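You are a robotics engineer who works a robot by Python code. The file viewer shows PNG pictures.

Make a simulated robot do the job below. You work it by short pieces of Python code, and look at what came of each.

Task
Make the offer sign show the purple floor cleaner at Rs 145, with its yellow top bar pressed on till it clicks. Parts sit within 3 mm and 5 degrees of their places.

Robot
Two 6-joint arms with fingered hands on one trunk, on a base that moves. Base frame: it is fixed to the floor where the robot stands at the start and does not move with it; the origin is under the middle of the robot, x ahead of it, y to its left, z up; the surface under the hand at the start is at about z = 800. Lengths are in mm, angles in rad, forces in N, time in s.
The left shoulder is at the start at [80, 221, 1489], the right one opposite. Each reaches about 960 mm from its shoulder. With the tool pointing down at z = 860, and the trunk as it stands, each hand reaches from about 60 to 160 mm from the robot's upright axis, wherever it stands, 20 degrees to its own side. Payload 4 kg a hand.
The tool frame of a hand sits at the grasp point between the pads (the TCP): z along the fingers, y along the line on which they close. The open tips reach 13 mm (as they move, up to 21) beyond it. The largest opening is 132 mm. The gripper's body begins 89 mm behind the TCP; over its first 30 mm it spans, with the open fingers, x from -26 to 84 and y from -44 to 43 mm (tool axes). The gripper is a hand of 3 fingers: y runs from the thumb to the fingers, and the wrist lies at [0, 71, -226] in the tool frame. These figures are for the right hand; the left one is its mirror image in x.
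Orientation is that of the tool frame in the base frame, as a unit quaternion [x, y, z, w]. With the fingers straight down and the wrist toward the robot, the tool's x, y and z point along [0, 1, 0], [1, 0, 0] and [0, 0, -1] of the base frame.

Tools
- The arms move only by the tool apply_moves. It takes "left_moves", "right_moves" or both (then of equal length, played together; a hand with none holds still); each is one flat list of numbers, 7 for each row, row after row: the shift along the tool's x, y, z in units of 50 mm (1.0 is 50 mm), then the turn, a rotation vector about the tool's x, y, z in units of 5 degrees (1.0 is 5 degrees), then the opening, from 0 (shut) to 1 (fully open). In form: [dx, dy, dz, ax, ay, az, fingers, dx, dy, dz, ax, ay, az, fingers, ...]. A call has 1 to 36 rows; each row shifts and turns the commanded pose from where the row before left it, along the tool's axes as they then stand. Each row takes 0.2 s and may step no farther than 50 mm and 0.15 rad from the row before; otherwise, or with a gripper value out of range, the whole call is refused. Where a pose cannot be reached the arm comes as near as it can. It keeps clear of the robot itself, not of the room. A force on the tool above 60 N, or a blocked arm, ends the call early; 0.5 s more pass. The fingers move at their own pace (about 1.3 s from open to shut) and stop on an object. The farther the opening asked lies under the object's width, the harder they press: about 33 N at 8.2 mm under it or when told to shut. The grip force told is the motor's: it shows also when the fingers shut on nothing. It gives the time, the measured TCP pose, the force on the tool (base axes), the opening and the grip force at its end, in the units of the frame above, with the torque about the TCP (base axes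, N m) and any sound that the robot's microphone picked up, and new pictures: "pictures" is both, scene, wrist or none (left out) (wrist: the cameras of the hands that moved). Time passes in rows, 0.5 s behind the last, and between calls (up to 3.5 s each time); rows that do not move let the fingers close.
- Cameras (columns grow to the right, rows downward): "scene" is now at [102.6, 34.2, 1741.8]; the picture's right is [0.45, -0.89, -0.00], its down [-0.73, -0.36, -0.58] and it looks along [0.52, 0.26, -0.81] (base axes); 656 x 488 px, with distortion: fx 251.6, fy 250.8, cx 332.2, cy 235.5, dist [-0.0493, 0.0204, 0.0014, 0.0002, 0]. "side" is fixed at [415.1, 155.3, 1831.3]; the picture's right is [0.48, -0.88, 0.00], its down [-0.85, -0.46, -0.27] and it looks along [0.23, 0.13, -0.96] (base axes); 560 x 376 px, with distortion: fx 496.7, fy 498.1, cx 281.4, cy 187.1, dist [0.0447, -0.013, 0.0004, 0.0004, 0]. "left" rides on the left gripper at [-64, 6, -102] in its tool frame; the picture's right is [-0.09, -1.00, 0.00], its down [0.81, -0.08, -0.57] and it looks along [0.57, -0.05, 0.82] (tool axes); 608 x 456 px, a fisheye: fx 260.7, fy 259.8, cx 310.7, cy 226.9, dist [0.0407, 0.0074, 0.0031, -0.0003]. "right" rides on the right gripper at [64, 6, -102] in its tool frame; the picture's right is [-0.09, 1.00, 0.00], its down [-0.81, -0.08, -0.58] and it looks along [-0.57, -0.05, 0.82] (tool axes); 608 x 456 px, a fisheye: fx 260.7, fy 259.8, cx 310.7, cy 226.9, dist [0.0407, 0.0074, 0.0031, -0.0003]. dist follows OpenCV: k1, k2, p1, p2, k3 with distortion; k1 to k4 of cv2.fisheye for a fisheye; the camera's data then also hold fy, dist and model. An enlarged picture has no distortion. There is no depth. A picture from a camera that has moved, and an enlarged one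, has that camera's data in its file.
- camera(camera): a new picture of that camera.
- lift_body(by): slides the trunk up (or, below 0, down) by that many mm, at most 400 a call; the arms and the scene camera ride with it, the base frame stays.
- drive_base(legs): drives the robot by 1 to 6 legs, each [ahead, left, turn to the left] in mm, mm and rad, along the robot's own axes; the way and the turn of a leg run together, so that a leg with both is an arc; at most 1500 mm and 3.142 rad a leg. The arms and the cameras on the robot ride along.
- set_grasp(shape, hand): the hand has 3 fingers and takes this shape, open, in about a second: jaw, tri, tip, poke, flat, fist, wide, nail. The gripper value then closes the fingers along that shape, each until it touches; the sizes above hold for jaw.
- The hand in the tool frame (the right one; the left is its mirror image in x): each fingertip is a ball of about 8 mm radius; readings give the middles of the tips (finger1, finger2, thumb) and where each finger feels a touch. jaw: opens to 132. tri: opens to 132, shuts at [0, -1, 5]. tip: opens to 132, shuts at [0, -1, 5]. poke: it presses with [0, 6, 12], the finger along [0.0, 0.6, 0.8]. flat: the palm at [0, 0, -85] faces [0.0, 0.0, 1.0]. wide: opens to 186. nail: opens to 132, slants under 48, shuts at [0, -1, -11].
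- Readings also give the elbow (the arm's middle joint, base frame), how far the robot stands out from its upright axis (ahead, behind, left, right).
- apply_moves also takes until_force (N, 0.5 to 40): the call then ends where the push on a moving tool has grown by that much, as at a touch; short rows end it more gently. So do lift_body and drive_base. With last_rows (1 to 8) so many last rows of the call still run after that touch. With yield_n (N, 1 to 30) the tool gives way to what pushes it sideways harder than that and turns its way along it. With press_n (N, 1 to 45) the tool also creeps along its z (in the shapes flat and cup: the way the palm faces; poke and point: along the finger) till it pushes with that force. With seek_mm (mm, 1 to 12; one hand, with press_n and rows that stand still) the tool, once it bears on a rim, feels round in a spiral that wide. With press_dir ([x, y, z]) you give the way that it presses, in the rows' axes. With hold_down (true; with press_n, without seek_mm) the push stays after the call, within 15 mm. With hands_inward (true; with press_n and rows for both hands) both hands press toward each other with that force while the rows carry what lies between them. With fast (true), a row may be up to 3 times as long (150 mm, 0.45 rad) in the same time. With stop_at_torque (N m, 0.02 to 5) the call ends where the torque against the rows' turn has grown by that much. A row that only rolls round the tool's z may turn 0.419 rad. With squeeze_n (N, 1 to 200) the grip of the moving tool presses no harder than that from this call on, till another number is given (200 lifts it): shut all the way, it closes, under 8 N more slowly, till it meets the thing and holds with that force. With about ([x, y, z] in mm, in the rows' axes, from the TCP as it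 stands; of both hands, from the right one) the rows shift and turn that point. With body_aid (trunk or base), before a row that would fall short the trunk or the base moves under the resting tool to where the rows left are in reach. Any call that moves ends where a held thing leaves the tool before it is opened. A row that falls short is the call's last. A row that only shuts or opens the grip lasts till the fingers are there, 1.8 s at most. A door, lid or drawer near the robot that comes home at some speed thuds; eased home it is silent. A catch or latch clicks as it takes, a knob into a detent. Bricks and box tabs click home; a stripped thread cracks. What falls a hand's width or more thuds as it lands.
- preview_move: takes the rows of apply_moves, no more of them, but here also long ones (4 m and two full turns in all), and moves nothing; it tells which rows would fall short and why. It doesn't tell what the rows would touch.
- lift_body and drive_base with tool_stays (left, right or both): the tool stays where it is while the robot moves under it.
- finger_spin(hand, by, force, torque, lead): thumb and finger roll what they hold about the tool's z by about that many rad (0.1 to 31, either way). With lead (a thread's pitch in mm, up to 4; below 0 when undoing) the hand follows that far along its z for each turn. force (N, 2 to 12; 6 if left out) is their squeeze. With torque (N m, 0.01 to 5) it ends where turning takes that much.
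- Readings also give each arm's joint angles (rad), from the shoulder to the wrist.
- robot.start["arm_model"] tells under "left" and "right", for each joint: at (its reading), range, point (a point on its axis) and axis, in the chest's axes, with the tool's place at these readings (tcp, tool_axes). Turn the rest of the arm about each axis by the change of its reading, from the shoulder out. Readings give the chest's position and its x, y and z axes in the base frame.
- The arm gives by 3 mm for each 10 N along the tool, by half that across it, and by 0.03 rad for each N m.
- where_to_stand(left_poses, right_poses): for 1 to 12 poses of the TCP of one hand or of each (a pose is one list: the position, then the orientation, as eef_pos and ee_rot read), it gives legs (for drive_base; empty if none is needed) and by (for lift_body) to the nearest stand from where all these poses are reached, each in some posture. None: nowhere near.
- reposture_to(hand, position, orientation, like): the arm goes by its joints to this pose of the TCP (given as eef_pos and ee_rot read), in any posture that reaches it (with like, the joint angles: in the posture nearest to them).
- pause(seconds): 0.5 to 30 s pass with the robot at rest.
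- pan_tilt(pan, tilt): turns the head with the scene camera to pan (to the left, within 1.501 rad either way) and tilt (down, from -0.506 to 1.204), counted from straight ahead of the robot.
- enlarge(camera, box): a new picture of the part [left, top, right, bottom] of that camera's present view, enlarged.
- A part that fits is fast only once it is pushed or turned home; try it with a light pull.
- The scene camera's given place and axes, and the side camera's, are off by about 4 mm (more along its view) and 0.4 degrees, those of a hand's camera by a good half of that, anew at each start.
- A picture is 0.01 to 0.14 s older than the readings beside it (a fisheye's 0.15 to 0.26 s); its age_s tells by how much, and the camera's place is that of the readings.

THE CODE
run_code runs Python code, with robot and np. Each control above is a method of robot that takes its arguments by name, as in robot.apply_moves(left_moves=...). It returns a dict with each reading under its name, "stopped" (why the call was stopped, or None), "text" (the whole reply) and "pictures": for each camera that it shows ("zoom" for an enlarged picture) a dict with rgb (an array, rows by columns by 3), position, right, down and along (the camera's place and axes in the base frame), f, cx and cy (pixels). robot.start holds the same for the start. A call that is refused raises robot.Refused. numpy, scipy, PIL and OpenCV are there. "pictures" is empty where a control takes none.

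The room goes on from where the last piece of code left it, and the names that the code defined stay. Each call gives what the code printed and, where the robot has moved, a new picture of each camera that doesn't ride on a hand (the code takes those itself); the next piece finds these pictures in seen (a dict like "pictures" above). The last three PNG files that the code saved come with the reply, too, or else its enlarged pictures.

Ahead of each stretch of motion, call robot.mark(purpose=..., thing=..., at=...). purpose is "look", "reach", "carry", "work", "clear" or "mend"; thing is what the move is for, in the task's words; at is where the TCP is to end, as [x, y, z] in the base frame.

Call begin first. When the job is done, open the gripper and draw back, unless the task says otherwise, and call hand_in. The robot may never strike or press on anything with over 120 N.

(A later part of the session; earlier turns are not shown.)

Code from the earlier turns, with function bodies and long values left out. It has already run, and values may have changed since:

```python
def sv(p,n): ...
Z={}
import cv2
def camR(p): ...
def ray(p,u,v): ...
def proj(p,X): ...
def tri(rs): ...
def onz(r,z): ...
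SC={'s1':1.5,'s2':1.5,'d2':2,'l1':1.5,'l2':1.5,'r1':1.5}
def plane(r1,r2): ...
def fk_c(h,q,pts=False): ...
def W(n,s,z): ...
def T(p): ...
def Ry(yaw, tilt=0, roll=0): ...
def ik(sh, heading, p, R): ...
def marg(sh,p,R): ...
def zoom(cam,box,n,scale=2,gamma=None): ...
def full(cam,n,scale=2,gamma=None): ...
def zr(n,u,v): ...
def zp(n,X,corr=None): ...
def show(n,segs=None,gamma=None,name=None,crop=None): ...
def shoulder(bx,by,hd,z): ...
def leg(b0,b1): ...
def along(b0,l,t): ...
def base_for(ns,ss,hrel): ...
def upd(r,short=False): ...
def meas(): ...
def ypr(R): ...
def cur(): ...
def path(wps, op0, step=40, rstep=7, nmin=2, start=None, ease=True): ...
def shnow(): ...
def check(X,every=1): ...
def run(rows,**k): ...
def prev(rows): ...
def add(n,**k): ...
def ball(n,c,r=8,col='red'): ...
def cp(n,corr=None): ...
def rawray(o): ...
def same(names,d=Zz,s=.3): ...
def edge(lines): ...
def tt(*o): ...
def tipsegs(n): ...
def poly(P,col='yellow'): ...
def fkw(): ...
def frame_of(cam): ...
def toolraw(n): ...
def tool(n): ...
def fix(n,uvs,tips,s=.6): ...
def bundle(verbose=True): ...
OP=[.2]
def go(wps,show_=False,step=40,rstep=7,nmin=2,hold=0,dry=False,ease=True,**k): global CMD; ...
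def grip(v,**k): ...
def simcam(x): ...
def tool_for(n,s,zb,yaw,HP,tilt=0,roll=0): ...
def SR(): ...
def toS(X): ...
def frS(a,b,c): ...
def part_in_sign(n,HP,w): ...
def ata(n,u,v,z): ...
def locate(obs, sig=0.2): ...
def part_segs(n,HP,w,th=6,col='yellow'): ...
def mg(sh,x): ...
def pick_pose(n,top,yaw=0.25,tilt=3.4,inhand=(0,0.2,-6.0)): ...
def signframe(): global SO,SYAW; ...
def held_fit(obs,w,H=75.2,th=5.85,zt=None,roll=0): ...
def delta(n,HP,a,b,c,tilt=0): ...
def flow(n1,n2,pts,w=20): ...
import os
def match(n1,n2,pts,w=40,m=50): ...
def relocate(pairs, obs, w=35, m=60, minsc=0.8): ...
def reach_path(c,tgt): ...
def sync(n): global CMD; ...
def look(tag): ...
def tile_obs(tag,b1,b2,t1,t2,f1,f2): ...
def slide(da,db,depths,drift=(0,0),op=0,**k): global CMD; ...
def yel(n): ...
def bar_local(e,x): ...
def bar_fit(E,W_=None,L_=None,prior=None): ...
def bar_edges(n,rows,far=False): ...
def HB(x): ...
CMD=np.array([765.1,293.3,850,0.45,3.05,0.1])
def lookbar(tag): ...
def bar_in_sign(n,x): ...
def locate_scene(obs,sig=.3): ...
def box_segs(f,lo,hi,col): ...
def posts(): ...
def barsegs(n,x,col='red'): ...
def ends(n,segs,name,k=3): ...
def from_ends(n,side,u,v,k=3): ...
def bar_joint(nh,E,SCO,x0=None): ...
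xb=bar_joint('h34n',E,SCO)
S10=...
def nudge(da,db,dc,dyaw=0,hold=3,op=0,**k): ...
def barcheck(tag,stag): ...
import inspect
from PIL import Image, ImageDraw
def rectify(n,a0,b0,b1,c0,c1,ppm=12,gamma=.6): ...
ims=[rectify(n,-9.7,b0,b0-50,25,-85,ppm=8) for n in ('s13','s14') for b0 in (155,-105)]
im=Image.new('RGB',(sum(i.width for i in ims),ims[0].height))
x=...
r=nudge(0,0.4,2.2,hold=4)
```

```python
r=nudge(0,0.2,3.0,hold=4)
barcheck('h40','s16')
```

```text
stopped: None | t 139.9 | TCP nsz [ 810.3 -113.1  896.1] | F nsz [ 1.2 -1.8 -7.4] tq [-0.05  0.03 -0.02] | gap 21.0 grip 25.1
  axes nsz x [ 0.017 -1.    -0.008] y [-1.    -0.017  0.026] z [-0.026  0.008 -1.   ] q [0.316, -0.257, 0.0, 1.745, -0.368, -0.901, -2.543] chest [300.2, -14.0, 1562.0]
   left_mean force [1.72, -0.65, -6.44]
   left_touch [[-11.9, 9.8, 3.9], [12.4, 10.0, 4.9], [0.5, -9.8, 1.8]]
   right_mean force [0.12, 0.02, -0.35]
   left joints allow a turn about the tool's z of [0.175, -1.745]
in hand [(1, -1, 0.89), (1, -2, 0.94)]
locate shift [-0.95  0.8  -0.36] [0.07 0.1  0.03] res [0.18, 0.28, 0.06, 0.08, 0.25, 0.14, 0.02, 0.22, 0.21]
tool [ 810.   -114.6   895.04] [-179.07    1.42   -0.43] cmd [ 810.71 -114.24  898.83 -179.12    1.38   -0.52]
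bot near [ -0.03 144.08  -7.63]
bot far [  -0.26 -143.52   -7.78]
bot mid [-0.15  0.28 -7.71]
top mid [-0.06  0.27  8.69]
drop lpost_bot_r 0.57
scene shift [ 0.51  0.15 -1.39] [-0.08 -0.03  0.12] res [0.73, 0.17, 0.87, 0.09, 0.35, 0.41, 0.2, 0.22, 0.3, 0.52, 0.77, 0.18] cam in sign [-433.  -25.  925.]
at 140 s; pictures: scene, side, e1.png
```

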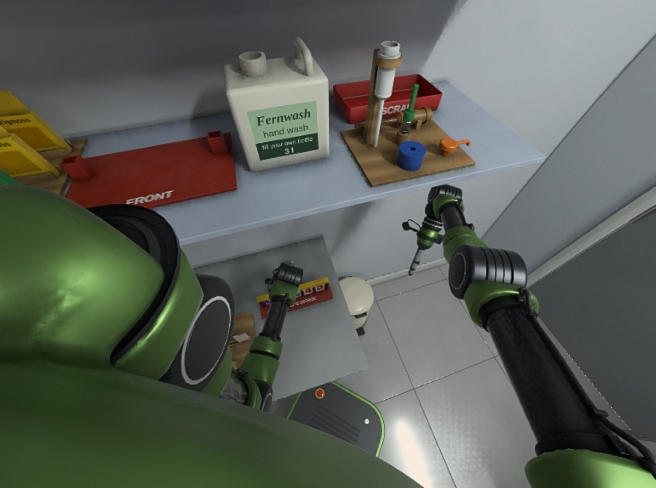

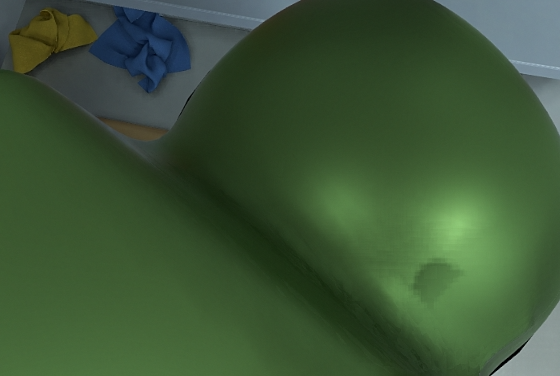

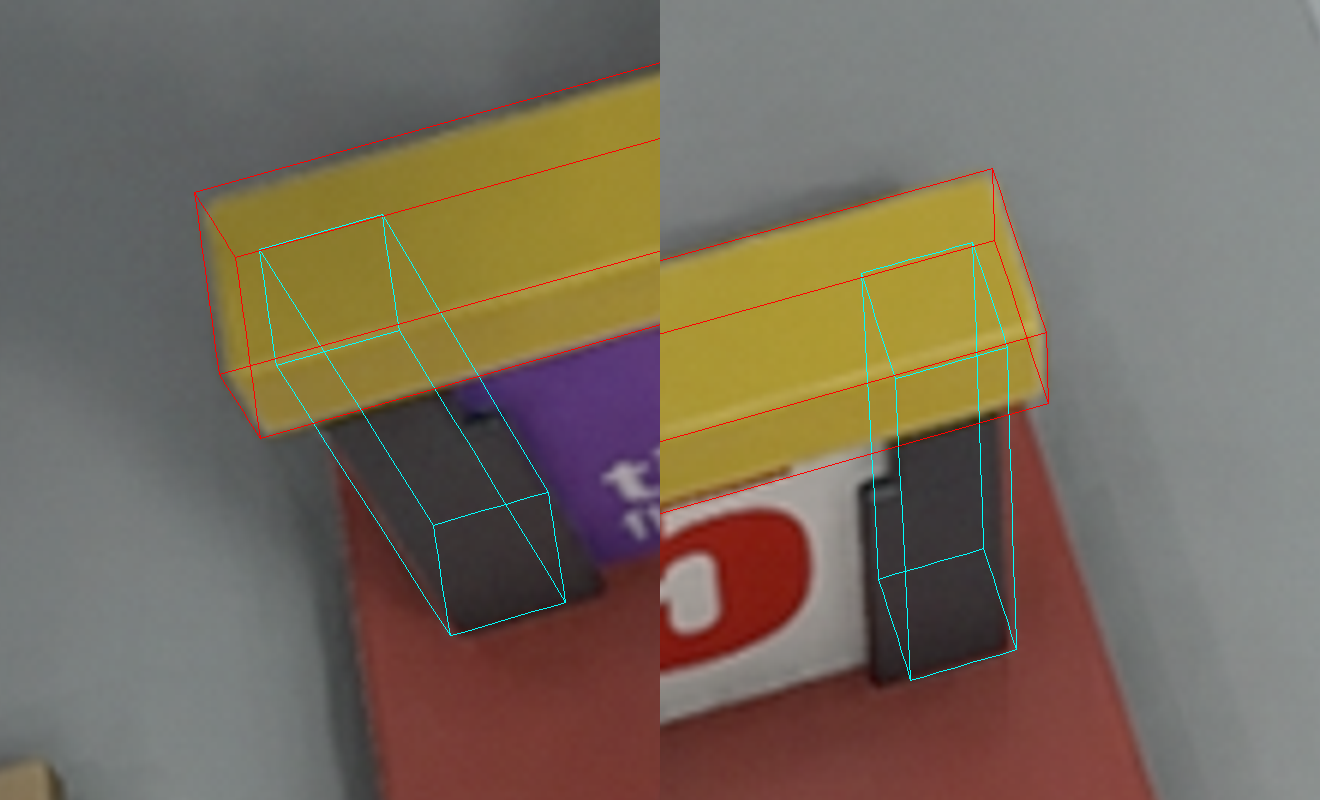

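```python
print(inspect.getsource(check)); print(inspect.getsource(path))
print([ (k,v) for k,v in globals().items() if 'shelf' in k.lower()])
c0=CMD.copy(); op0=OP[0]; OP[0]=.42
WP=[(810,-114.5,935,-179.1,1.4,-.5,.45),(790,-70,975,-178,3,0,.5),(745,85,985,-172,6,0,.55)]
rows=go(WP,dry=True,step=32); OP[0]=op0
```

```text
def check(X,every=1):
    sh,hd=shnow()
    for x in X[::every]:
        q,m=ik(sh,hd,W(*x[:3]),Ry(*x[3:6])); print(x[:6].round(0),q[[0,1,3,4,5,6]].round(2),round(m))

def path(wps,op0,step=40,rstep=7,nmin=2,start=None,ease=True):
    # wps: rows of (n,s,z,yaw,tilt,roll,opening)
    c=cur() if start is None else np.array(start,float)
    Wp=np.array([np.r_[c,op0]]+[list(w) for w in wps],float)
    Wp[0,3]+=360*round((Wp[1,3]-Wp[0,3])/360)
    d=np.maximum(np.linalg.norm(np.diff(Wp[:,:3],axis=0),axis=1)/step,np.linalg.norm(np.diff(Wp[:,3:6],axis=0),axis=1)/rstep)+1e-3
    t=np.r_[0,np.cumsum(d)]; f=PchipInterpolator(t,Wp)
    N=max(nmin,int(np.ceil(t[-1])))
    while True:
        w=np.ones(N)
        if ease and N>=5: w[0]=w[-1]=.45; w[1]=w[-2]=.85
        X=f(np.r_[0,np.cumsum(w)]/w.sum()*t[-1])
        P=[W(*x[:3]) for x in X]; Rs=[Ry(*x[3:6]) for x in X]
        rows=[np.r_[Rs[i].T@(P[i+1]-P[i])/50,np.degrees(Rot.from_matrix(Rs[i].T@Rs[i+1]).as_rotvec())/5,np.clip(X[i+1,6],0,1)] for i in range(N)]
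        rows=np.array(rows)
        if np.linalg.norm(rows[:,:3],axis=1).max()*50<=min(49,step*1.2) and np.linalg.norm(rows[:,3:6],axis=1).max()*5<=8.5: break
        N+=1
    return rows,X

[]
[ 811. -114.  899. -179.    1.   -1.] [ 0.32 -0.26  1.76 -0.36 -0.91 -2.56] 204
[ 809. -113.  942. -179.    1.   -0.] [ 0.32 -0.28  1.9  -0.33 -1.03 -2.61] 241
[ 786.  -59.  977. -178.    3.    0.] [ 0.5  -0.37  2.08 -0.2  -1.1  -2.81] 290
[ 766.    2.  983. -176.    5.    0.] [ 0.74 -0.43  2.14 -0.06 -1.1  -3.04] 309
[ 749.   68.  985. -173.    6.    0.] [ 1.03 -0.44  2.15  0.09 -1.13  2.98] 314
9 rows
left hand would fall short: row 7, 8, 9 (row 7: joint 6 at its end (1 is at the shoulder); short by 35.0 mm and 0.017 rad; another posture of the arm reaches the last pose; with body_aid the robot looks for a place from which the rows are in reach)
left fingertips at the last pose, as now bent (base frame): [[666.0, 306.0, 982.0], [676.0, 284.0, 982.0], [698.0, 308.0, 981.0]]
at 140 s; pictures: scene, side
```

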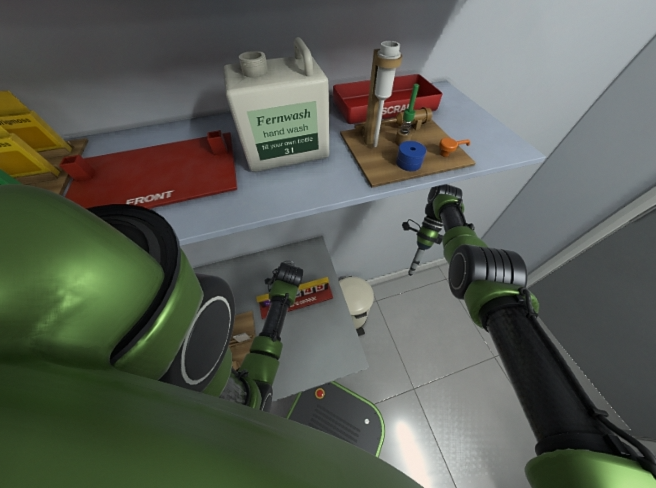

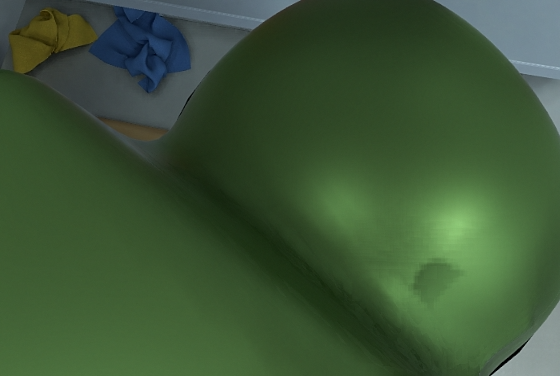

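```python
op0=OP[0]; OP[0]=.42
WP=[(810,-114.5,935,-179.1,1.4,-.5,.45),(792,-70,972,-165,3,0,.5),(750,80,980,-130,4,0,.55)]
rows=go(WP,dry=True,step=32); OP[0]=op0
```

```text
[ 811. -114.  899. -179.    1.   -1.] [ 0.32 -0.26  1.76 -0.36 -0.91 -2.56] 204
[ 810. -114.  937. -179.    1.   -0.] [ 0.32 -0.27  1.88 -0.34 -1.02 -2.6 ] 237
[ 792.  -71.  972. -165.    3.   -0.] [ 0.41 -0.33  2.03 -0.38 -1.18 -2.49] 278
[ 776.  -20.  977. -152.    4.    0.] [ 0.55 -0.38  2.09 -0.42 -1.22 -2.4 ] 294
[ 760.   38.  980. -139.    4.    0.] [ 0.76 -0.42  2.12 -0.43 -1.23 -2.37] 303
[ 750.   80.  980. -130.    4.    0.] [ 0.92 -0.42  2.12 -0.42 -1.23 -2.39] 304
10 rows
every row is in reach
left fingertips at the last pose, as now bent (base frame): [[674.0, 289.0, 976.0], [697.0, 280.0, 977.0], [697.0, 312.0, 976.0]]
at 140 s; pictures: scene, side
```

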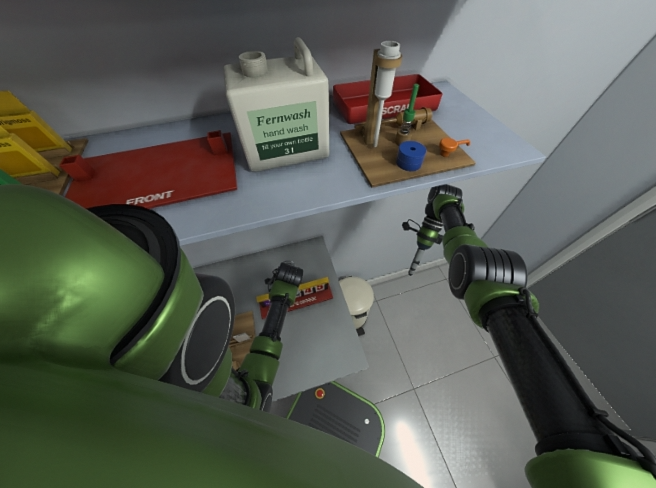

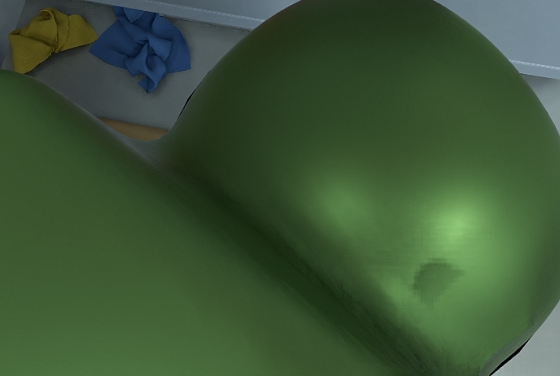

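```python
zoom('scene',[260,150,460,260],'sh1',1); zoom('side',[400,0,560,120],'sh2',1)
```

```text
at 140 s; pictures: sh1.png, sh2.png
```

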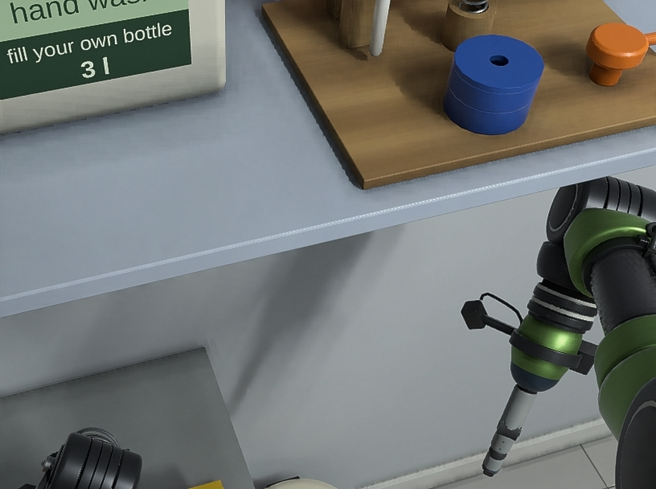

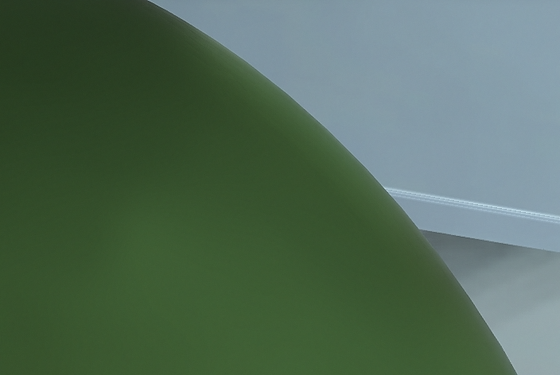

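```python
robot.mark(purpose='clear',thing='yellow top bar',at=[float(v) for v in W(750,80,980)])
R=Ry(*CMD[3:6]); d=np.array([0,0,-2.5])
r=run([np.r_[R.T@d/50,0,0,0,0],[0,0,0,0,0,0,.42]]); CMD[2]-=2.5; OP[0]=.42
if not r['stopped'] and r['left_finger_gap']>45:
    r=go(WP,step=32,hold=1)
zoom('scene',[250,262,350,332],'fin',2,gamma=.7)
```

```text
stopped: None | t 141.4 | TCP nsz [ 809.9 -113.4  895.6] | F nsz [ 1.1 -0.6  0.4] tq [0.01 0.01 0.  ] | gap 54.7 grip 0.1
  axes nsz x [ 0.017 -1.    -0.008] y [-1.    -0.017  0.023] z [-0.023  0.008 -1.   ] q [0.314, -0.255, 0.0, 1.74, -0.37, -0.899, -2.541] chest [300.1, -14.1, 1562.3]
   left joints allow a turn about the tool's z of [0.175, -1.92]
stopped: None | t 144.0 | TCP nsz [751.2  81.2 982. ] | F nsz [ 1.1 -0.9 -0.2] tq [-0.02 -0.02 -0.01] | gap 70.5 grip 0.1
  axes nsz x [ 0.763 -0.646  0.007] y [-0.645 -0.762  0.066] z [-0.037 -0.055 -0.998] q [0.918, -0.422, 0.0, 2.126, -0.415, -1.22, -2.382] chest [299.7, -14.0, 1562.3]
   left joints allow a turn about the tool's z of [0.349, -1.047]
  cmd [ 750.   80.  980. -130.    4.    0.] read [ 751.2   81.2  982.  -130.3    3.8    0.4]
at 144 s; pictures: scene, side, fin.png
```

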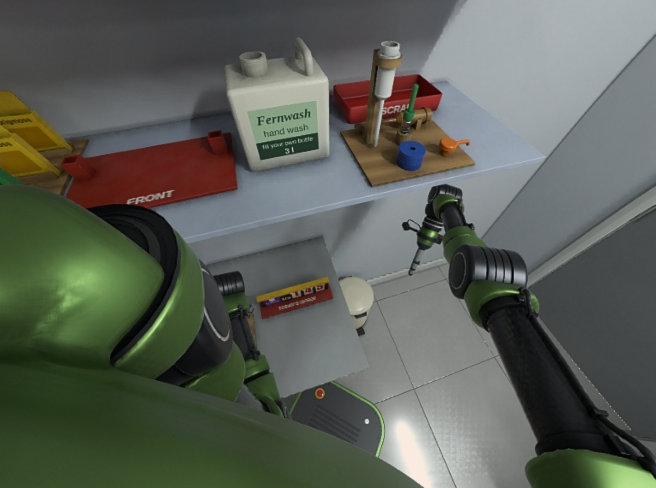

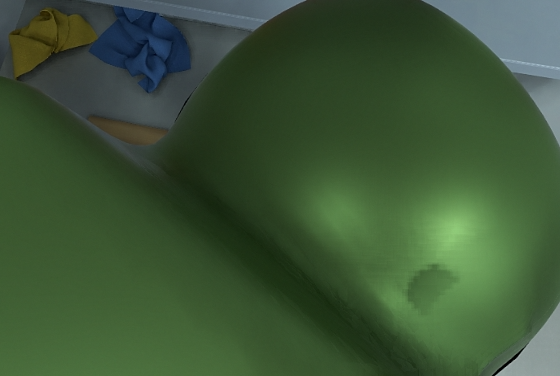

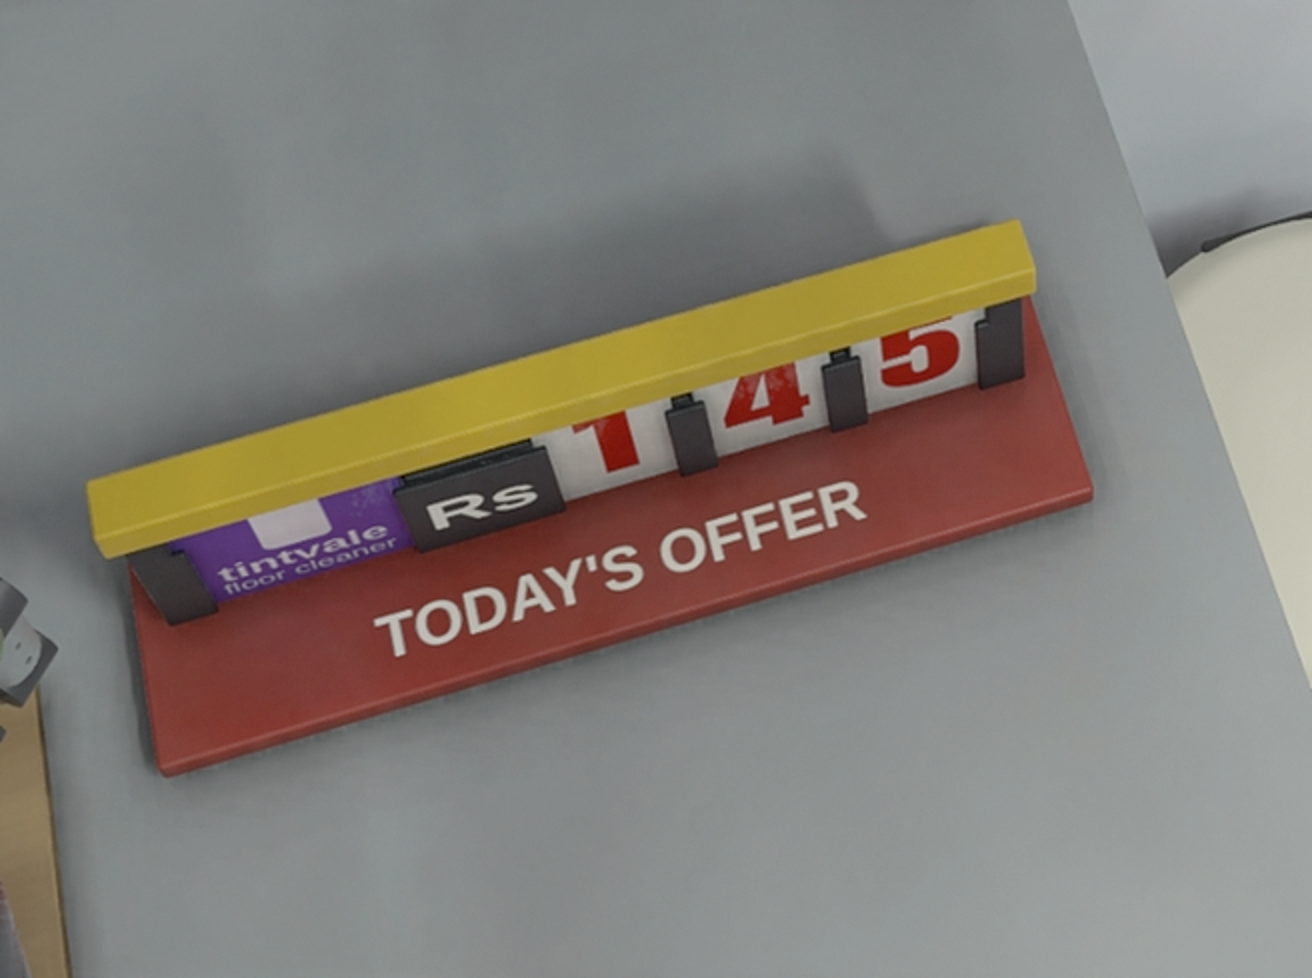

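```python
locate_scene(relocate({'s10':'fin'},S10,w=16,m=15))
os.remove('fin.png')
rectify('fin',-9.7,160,-160,25,-85,ppm=5).save('front.png')
full('left','hfin')
```

```text
drop lpost_bot_r 0.58
scene shift [ 0.43  0.11 -1.37] [-0.09 -0.03  0.13] res [0.43, 0.11, 0.81, 0.17, 0.54, 0.57, 0.33, 0.17, 0.37, 0.56, 1.01, 0.1] cam in sign [-435.  -25.  925.]
at 144 s; pictures: front.png, hfin.png
```

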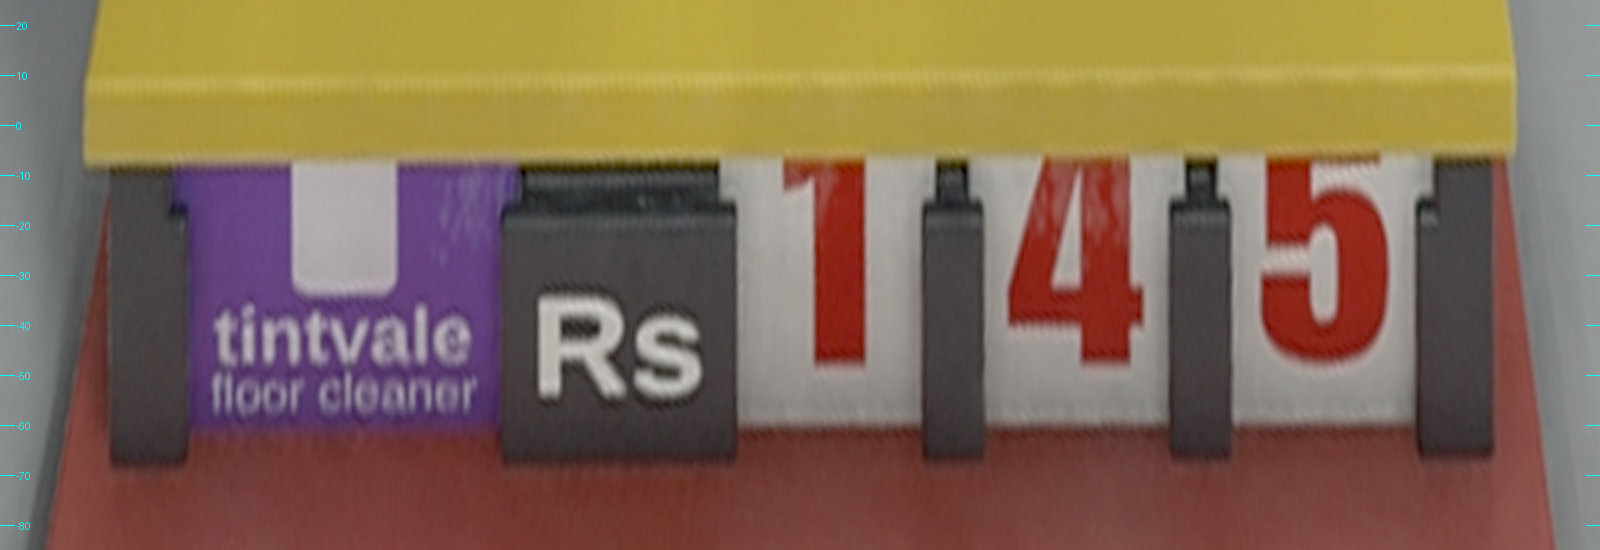

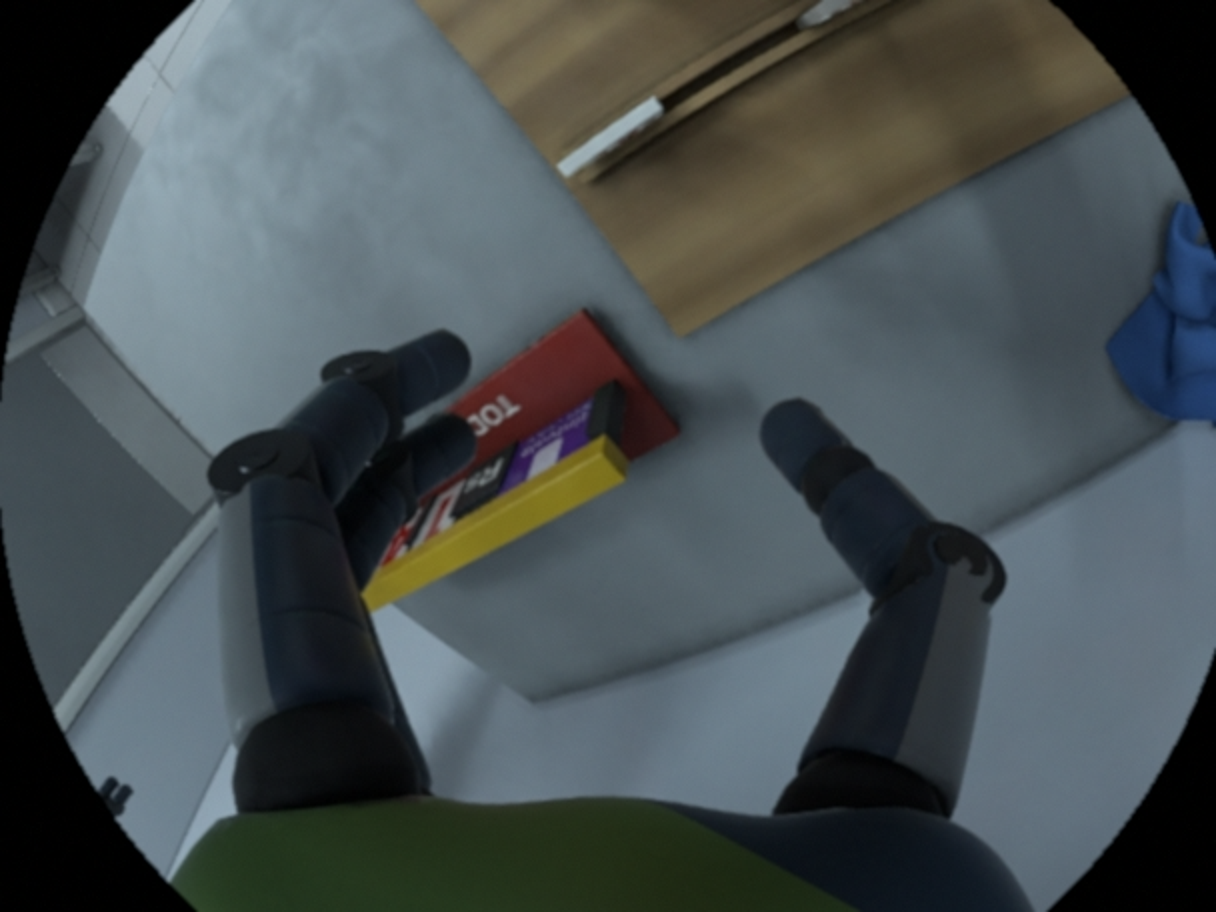

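Request:
hand_in()

```text
Handed in.
```

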